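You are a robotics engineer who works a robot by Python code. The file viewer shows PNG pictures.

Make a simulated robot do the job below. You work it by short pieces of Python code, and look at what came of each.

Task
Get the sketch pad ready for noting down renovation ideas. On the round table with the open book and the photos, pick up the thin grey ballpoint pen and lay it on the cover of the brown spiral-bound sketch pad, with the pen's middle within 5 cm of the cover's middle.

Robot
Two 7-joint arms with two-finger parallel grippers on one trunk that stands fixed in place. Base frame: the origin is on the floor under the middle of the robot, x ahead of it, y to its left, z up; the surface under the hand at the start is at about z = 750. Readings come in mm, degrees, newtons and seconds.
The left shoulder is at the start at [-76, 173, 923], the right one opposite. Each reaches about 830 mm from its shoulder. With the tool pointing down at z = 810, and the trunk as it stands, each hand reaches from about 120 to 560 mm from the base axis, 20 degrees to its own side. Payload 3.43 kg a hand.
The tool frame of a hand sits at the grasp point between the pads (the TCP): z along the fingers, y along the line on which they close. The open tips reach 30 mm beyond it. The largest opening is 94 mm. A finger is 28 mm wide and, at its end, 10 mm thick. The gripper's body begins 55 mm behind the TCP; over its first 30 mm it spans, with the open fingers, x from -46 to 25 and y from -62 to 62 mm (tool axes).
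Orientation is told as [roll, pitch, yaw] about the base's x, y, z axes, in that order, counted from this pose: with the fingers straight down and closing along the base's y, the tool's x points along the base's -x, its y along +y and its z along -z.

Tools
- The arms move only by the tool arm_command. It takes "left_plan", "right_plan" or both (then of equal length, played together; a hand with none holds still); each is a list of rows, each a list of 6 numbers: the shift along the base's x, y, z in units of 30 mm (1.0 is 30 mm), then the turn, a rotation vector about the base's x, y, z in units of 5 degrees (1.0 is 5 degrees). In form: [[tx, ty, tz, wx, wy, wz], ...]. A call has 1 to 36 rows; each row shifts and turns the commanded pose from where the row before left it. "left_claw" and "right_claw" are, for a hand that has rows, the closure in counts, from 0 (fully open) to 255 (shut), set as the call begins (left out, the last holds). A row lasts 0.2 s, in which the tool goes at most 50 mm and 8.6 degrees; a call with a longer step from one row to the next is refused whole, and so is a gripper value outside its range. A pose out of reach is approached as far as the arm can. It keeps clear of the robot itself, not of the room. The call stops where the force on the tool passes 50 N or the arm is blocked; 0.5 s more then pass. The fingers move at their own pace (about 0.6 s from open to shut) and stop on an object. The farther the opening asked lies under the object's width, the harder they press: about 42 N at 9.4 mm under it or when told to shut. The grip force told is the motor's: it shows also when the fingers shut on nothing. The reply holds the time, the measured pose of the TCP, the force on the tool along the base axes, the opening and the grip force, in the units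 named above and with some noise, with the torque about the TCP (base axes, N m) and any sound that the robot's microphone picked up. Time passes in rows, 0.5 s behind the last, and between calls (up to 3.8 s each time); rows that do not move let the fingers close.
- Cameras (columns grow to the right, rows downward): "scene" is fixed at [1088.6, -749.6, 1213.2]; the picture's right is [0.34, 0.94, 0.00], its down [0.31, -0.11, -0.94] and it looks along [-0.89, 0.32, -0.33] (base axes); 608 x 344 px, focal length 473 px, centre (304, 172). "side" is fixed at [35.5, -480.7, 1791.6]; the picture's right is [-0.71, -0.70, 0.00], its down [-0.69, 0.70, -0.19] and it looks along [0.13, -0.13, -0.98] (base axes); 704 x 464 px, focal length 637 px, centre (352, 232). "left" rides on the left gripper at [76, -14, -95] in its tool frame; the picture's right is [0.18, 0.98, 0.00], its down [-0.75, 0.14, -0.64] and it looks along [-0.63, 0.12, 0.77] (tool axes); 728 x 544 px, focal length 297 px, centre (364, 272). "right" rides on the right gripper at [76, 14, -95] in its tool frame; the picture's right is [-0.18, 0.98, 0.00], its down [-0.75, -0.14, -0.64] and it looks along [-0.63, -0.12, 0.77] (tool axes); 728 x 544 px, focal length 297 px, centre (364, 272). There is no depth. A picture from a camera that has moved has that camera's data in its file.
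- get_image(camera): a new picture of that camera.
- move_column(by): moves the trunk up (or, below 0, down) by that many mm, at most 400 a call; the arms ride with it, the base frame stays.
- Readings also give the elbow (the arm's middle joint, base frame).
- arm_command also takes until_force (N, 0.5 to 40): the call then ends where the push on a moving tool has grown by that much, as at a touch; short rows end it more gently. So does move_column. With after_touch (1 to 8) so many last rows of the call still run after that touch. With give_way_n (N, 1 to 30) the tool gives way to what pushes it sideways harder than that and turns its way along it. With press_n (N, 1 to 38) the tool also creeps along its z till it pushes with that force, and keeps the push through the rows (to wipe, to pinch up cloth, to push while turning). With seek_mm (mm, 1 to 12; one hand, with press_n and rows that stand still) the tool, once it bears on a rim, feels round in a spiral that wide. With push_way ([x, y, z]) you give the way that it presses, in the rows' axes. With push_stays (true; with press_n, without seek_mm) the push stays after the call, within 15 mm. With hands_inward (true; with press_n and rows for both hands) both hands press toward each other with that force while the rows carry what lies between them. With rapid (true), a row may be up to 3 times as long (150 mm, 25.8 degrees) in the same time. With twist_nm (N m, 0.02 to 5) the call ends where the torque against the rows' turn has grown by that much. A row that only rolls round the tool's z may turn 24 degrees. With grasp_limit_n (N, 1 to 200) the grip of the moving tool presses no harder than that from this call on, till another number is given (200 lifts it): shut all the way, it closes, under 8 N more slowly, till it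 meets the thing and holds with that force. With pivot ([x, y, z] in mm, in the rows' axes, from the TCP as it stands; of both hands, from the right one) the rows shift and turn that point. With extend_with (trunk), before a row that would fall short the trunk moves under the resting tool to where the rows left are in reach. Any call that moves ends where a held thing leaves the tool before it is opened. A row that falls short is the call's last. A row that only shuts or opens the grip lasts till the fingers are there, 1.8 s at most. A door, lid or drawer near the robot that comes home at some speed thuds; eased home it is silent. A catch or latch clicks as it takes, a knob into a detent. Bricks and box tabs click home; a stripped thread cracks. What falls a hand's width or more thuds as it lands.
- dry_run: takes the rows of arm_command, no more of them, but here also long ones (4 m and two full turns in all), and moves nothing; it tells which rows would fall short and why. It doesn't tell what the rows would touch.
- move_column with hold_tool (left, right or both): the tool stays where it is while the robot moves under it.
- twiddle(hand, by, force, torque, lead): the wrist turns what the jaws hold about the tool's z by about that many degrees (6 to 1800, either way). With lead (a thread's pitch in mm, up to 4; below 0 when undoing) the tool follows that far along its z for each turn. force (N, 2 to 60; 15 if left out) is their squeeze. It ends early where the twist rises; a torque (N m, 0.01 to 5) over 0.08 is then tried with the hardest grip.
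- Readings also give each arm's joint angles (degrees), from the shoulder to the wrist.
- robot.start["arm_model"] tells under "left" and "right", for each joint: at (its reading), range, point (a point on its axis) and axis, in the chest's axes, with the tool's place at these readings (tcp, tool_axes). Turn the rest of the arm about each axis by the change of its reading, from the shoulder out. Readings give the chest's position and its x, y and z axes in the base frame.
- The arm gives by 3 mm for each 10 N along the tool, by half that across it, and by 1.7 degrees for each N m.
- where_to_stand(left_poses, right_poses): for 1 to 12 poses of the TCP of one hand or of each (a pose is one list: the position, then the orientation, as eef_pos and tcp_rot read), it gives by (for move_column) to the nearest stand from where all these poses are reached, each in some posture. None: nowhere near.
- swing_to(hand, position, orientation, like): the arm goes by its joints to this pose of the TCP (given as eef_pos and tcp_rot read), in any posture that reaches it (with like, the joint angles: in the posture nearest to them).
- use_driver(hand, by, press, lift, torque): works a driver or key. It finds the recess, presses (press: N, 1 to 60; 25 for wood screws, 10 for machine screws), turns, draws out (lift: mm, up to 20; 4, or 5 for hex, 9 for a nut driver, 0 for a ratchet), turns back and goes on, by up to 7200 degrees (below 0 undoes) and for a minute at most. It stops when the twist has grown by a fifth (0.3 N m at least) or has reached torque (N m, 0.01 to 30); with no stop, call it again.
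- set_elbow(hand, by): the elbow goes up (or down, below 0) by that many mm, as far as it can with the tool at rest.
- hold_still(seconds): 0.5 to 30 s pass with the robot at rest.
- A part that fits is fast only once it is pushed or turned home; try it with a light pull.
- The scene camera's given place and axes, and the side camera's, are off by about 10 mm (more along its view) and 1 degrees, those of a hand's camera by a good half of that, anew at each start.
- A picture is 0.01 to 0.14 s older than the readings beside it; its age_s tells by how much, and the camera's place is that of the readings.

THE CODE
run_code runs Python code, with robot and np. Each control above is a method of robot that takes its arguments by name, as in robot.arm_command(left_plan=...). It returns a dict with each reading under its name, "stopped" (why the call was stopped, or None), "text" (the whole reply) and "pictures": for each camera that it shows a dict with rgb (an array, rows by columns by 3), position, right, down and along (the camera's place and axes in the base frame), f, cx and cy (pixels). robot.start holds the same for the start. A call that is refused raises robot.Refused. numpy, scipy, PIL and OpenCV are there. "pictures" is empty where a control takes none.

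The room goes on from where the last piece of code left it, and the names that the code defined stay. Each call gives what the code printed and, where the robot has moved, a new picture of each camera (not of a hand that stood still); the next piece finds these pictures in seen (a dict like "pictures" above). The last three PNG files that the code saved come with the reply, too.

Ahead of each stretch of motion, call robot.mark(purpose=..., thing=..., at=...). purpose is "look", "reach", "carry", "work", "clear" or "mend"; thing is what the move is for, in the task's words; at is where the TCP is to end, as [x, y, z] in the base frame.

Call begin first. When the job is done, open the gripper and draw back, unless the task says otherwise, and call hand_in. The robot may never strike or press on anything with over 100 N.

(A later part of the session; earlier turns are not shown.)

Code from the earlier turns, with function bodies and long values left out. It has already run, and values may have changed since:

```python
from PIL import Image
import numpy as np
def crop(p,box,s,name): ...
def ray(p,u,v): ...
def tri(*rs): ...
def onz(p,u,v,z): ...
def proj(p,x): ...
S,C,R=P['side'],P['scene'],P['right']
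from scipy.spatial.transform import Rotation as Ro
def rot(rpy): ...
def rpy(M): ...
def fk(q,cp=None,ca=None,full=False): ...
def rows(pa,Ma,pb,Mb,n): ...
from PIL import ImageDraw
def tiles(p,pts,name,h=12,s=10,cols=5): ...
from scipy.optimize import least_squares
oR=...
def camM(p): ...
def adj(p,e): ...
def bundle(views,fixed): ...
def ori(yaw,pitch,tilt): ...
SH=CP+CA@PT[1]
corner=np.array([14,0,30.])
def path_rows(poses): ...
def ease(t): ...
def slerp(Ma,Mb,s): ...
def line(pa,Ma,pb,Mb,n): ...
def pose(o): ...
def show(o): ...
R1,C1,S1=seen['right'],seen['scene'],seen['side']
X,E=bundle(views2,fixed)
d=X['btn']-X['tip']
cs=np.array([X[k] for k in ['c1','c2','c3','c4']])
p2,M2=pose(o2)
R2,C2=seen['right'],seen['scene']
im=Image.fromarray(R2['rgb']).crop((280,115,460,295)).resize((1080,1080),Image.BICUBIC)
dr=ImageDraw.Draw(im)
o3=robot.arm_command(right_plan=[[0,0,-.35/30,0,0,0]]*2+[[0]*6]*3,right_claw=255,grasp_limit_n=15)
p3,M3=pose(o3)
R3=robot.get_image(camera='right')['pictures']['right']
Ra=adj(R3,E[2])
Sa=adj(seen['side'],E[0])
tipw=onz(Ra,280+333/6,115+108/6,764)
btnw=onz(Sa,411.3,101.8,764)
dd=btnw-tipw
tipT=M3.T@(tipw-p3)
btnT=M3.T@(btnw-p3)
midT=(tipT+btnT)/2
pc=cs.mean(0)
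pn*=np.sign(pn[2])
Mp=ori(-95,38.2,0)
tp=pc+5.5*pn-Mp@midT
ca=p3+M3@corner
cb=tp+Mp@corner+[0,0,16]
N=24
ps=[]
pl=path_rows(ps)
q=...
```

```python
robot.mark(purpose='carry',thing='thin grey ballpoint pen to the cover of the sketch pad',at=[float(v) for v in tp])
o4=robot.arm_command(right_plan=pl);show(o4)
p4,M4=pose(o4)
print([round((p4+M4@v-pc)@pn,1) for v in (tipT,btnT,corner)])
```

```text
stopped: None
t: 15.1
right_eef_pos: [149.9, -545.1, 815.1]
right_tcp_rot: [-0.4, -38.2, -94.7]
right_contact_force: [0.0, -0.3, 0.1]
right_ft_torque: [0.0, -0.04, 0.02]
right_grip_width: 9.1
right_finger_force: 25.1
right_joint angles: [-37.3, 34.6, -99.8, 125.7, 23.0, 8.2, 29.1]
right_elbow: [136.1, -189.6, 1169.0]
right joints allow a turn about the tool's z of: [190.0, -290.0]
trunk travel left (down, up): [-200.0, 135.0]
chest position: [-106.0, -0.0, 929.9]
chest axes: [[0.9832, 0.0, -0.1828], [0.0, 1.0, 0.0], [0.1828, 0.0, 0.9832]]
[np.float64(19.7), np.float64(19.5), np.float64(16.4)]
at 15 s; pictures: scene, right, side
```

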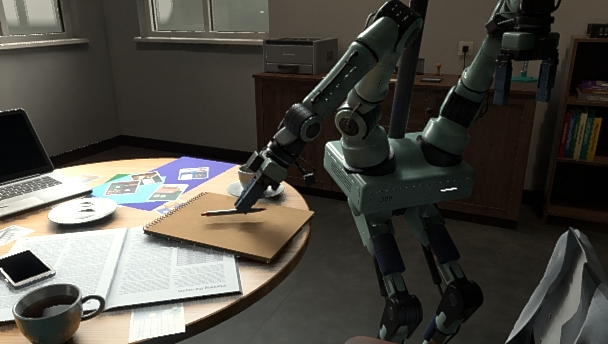

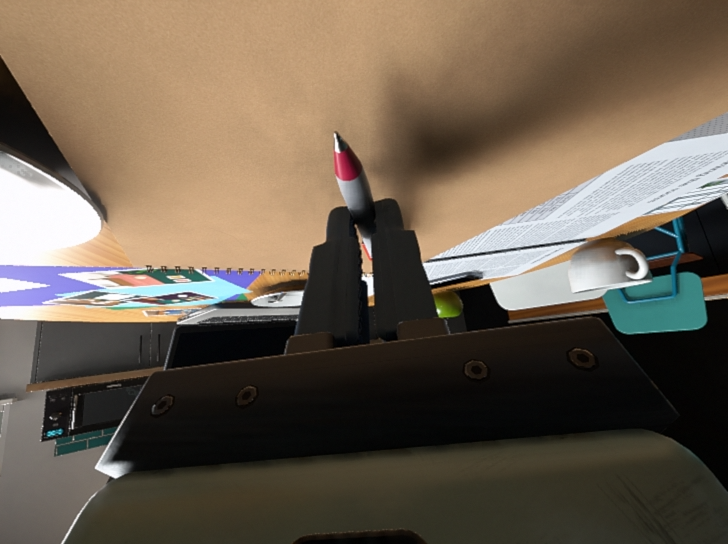

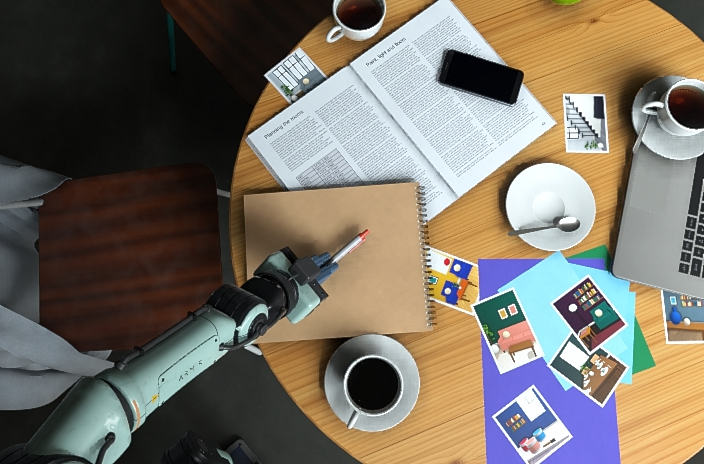

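```python
robot.mark(purpose='carry',thing='thin grey ballpoint pen onto the cover of the sketch pad',at=[float(v) for v in tp])
pl=[[0,0,-s/30,0,0,0] for s in [2,3,3,2,1.3,1]+[.8]*12]
o5=robot.arm_command(right_plan=pl,until_force=2.0);show(o5)
p5,M5=pose(o5)
print([round((p5+M5@v-pc)@pn,1) for v in (tipT,btnT,corner)])
crop(robot.get_image(camera='scene')['pictures']['scene'],(180,180,290,240),9,'a.png')
```

```text
stopped: stopped in row 12 (right hand): the force on the tool changed by as much as was asked; the commanded pose now lies on the row's line, as far along as the tool got
t: 18.0
right_eef_pos: [150.2, -545.4, 801.5]
right_tcp_rot: [-0.4, -38.3, -94.7]
right_contact_force: [-0.4, 1.1, 0.1]
right_ft_torque: [-0.06, 0.01, 0.02]
right_grip_width: 9.0
right_finger_force: 24.1
right_joint angles: [-33.9, 34.6, -95.6, 126.1, 23.6, 5.6, 29.4]
right_elbow: [137.5, -198.1, 1165.6]
right joints allow a turn about the tool's z of: [190.0, -300.0]
trunk travel left (down, up): [-201.0, 135.0]
chest position: [-106.0, -0.0, 929.9]
chest axes: [[0.9832, 0.0, -0.1827], [0.0, 1.0, 0.0], [0.1827, 0.0, 0.9832]]
stopped in row 12 (right hand): the force on the tool changed by as much as was asked; the commanded pose now lies on the row's line, as far along as the tool got
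[np.float64(6.1), np.float64(6.0), np.float64(2.9)]
at 18 s; pictures: scene, right, side, a.png
```

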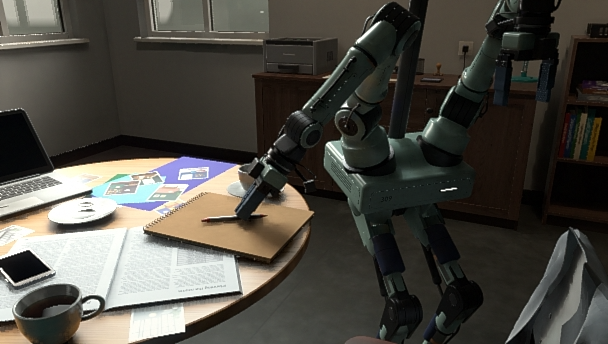

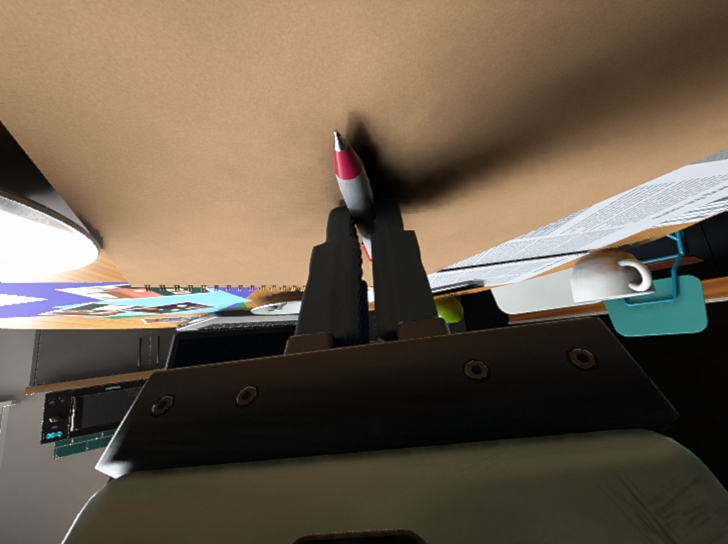

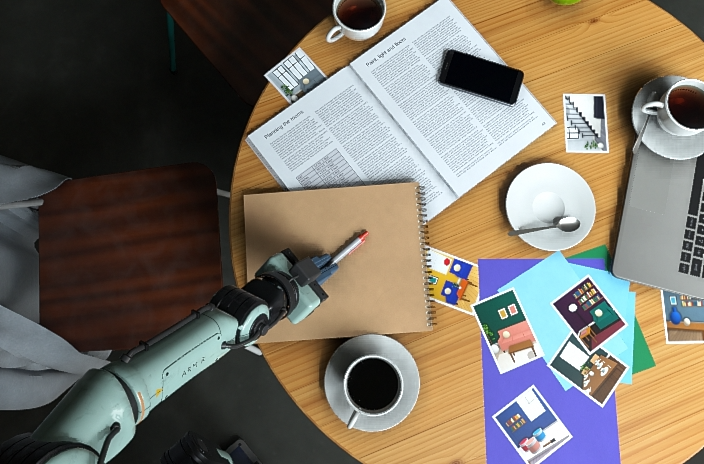

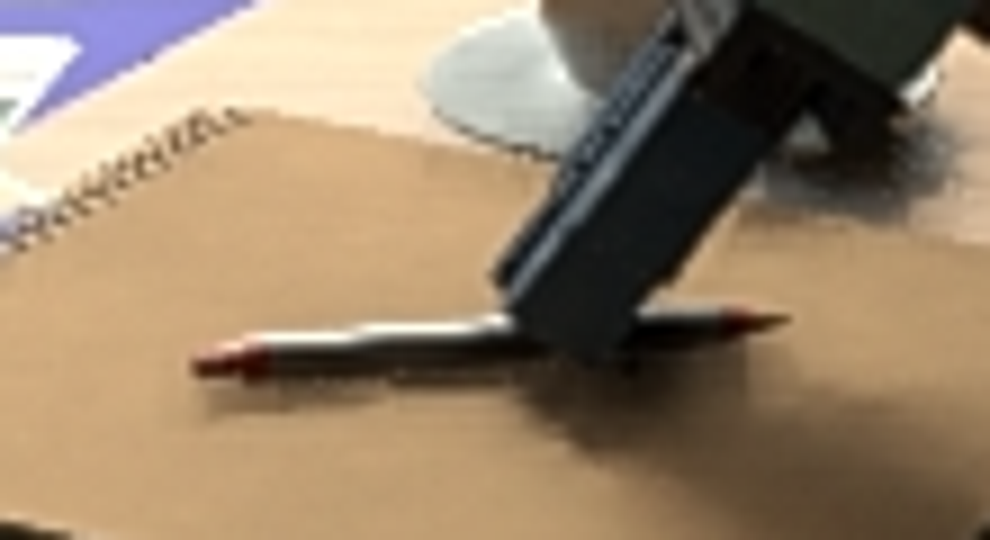

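```python
up=p5+[0,0,140]
pl=[[0]*6]*4+path_rows(line(p5,M5,up,M5,11))
t=robot.dry_run(right_plan=pl)['text'];print(t);assert 'every row' in t
robot.mark(purpose='clear',thing='thin grey ballpoint pen',at=[float(v) for v in up])
o6=robot.arm_command(right_plan=pl,right_claw=150);show(o6)
```

```text
every row is in reach
stopped: None
t: 21.7
right_eef_pos: [149.8, -545.8, 942.7]
right_tcp_rot: [-0.5, -38.2, -94.7]
right_contact_force: [0.3, 0.1, 0.9]
right_ft_torque: [-0.03, -0.01, 0.01]
right_grip_width: 38.3
right_finger_force: 0.0
right_joint angles: [-56.0, 37.7, -126.8, 116.8, 19.4, 30.3, 24.9]
right_elbow: [100.3, -141.8, 1194.9]
right joints allow a turn about the tool's z of: [190.0, -250.0]
trunk travel left (down, up): [-201.0, 135.0]
chest position: [-106.0, -0.0, 929.9]
chest axes: [[0.9832, 0.0, -0.1827], [0.0, 1.0, 0.0], [0.1827, 0.0, 0.9832]]
at 22 s; pictures: scene, right, side
```

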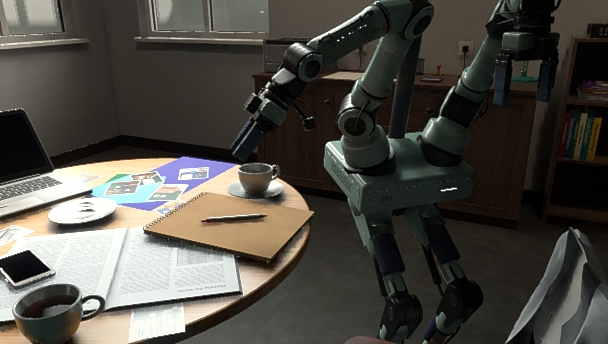

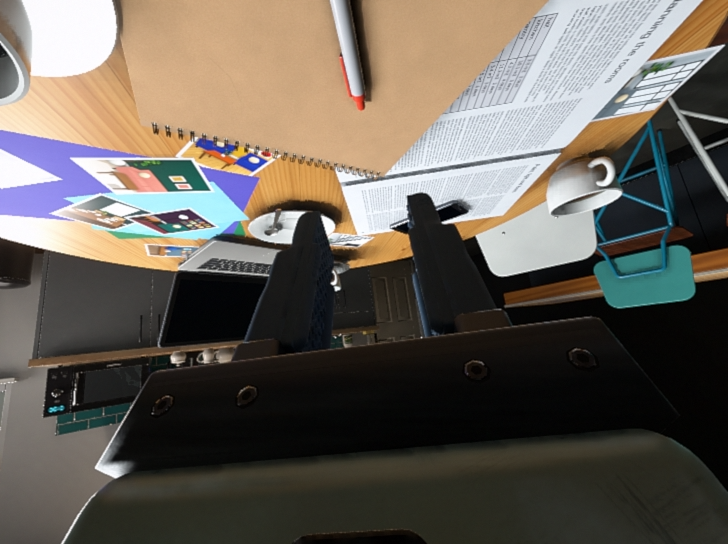

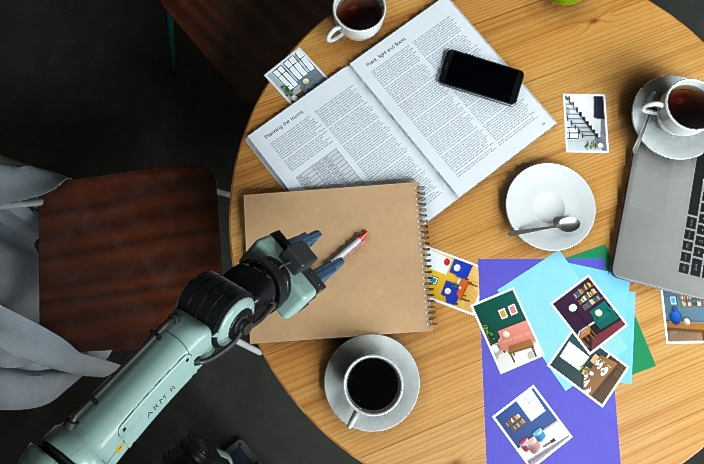

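```python
Sf=robot.get_image(camera='side')['pictures']['side'];Cf=robot.get_image(camera='scene')['pictures']['scene']
def onpad(p,u,v):
    o,d_=ray(p,u,v);return o+d_*((pc+5.5*pn-o)@pn)/(d_@pn)
a=onpad(adj(Cf,E[1]),201.3,220.8);b=onpad(adj(Cf,E[1]),268,215.3)
print(a,b,onpad(adj(Sf,E[0]),367.5,230.5),np.linalg.norm(a-b),'off middle',np.linalg.norm(((a+b)/2-pc)[:2]))
crop(Cf,(130,170,330,280),5,'a.png')
Image.fromarray(np.clip(np.abs(Sf['rgb'].astype(int)-S['rgb'].astype(int))*2,0,255).astype('uint8')).save('b.png')
```

```text
[ 144.43177654 -647.09341686  775.71948284] [ 155.19433993 -500.62878405  769.80503205] [ 147.68154398 -648.51743376  775.76227839] 146.97857722086192 off middle 3.678690670286623
at 22 s; pictures: a.png, b.png
```

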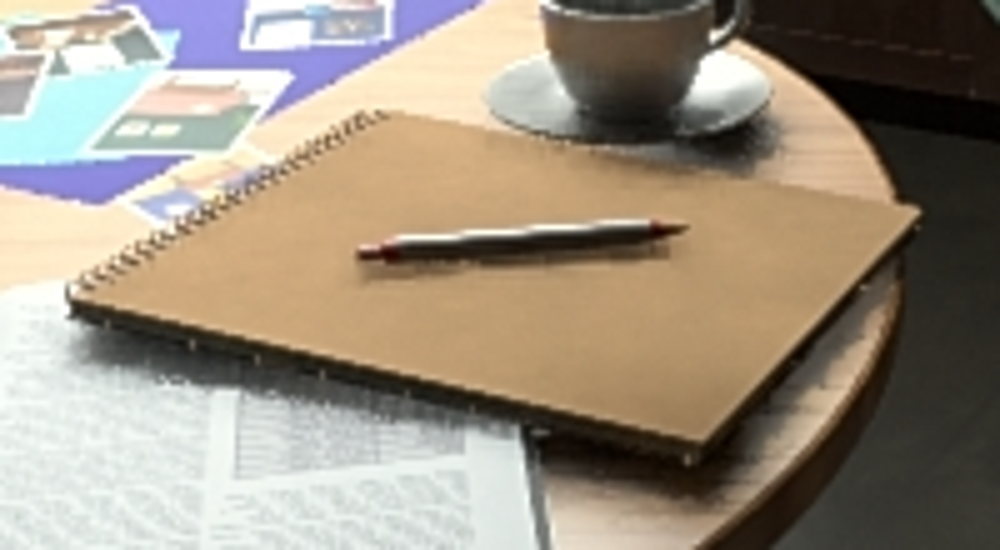

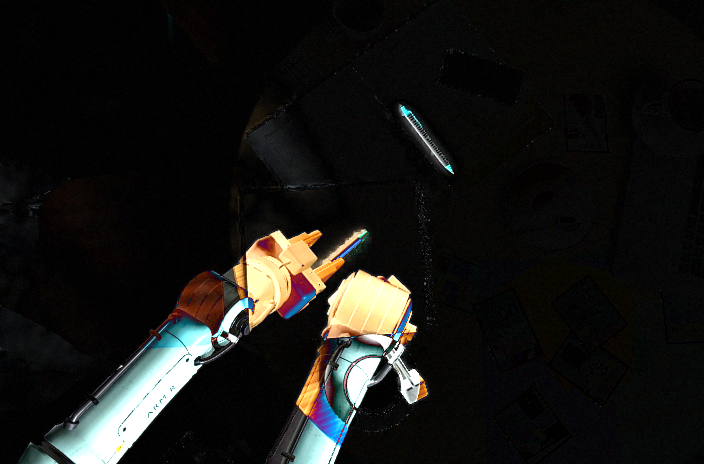

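Request:
hand_in()

```text
Handed in.
```

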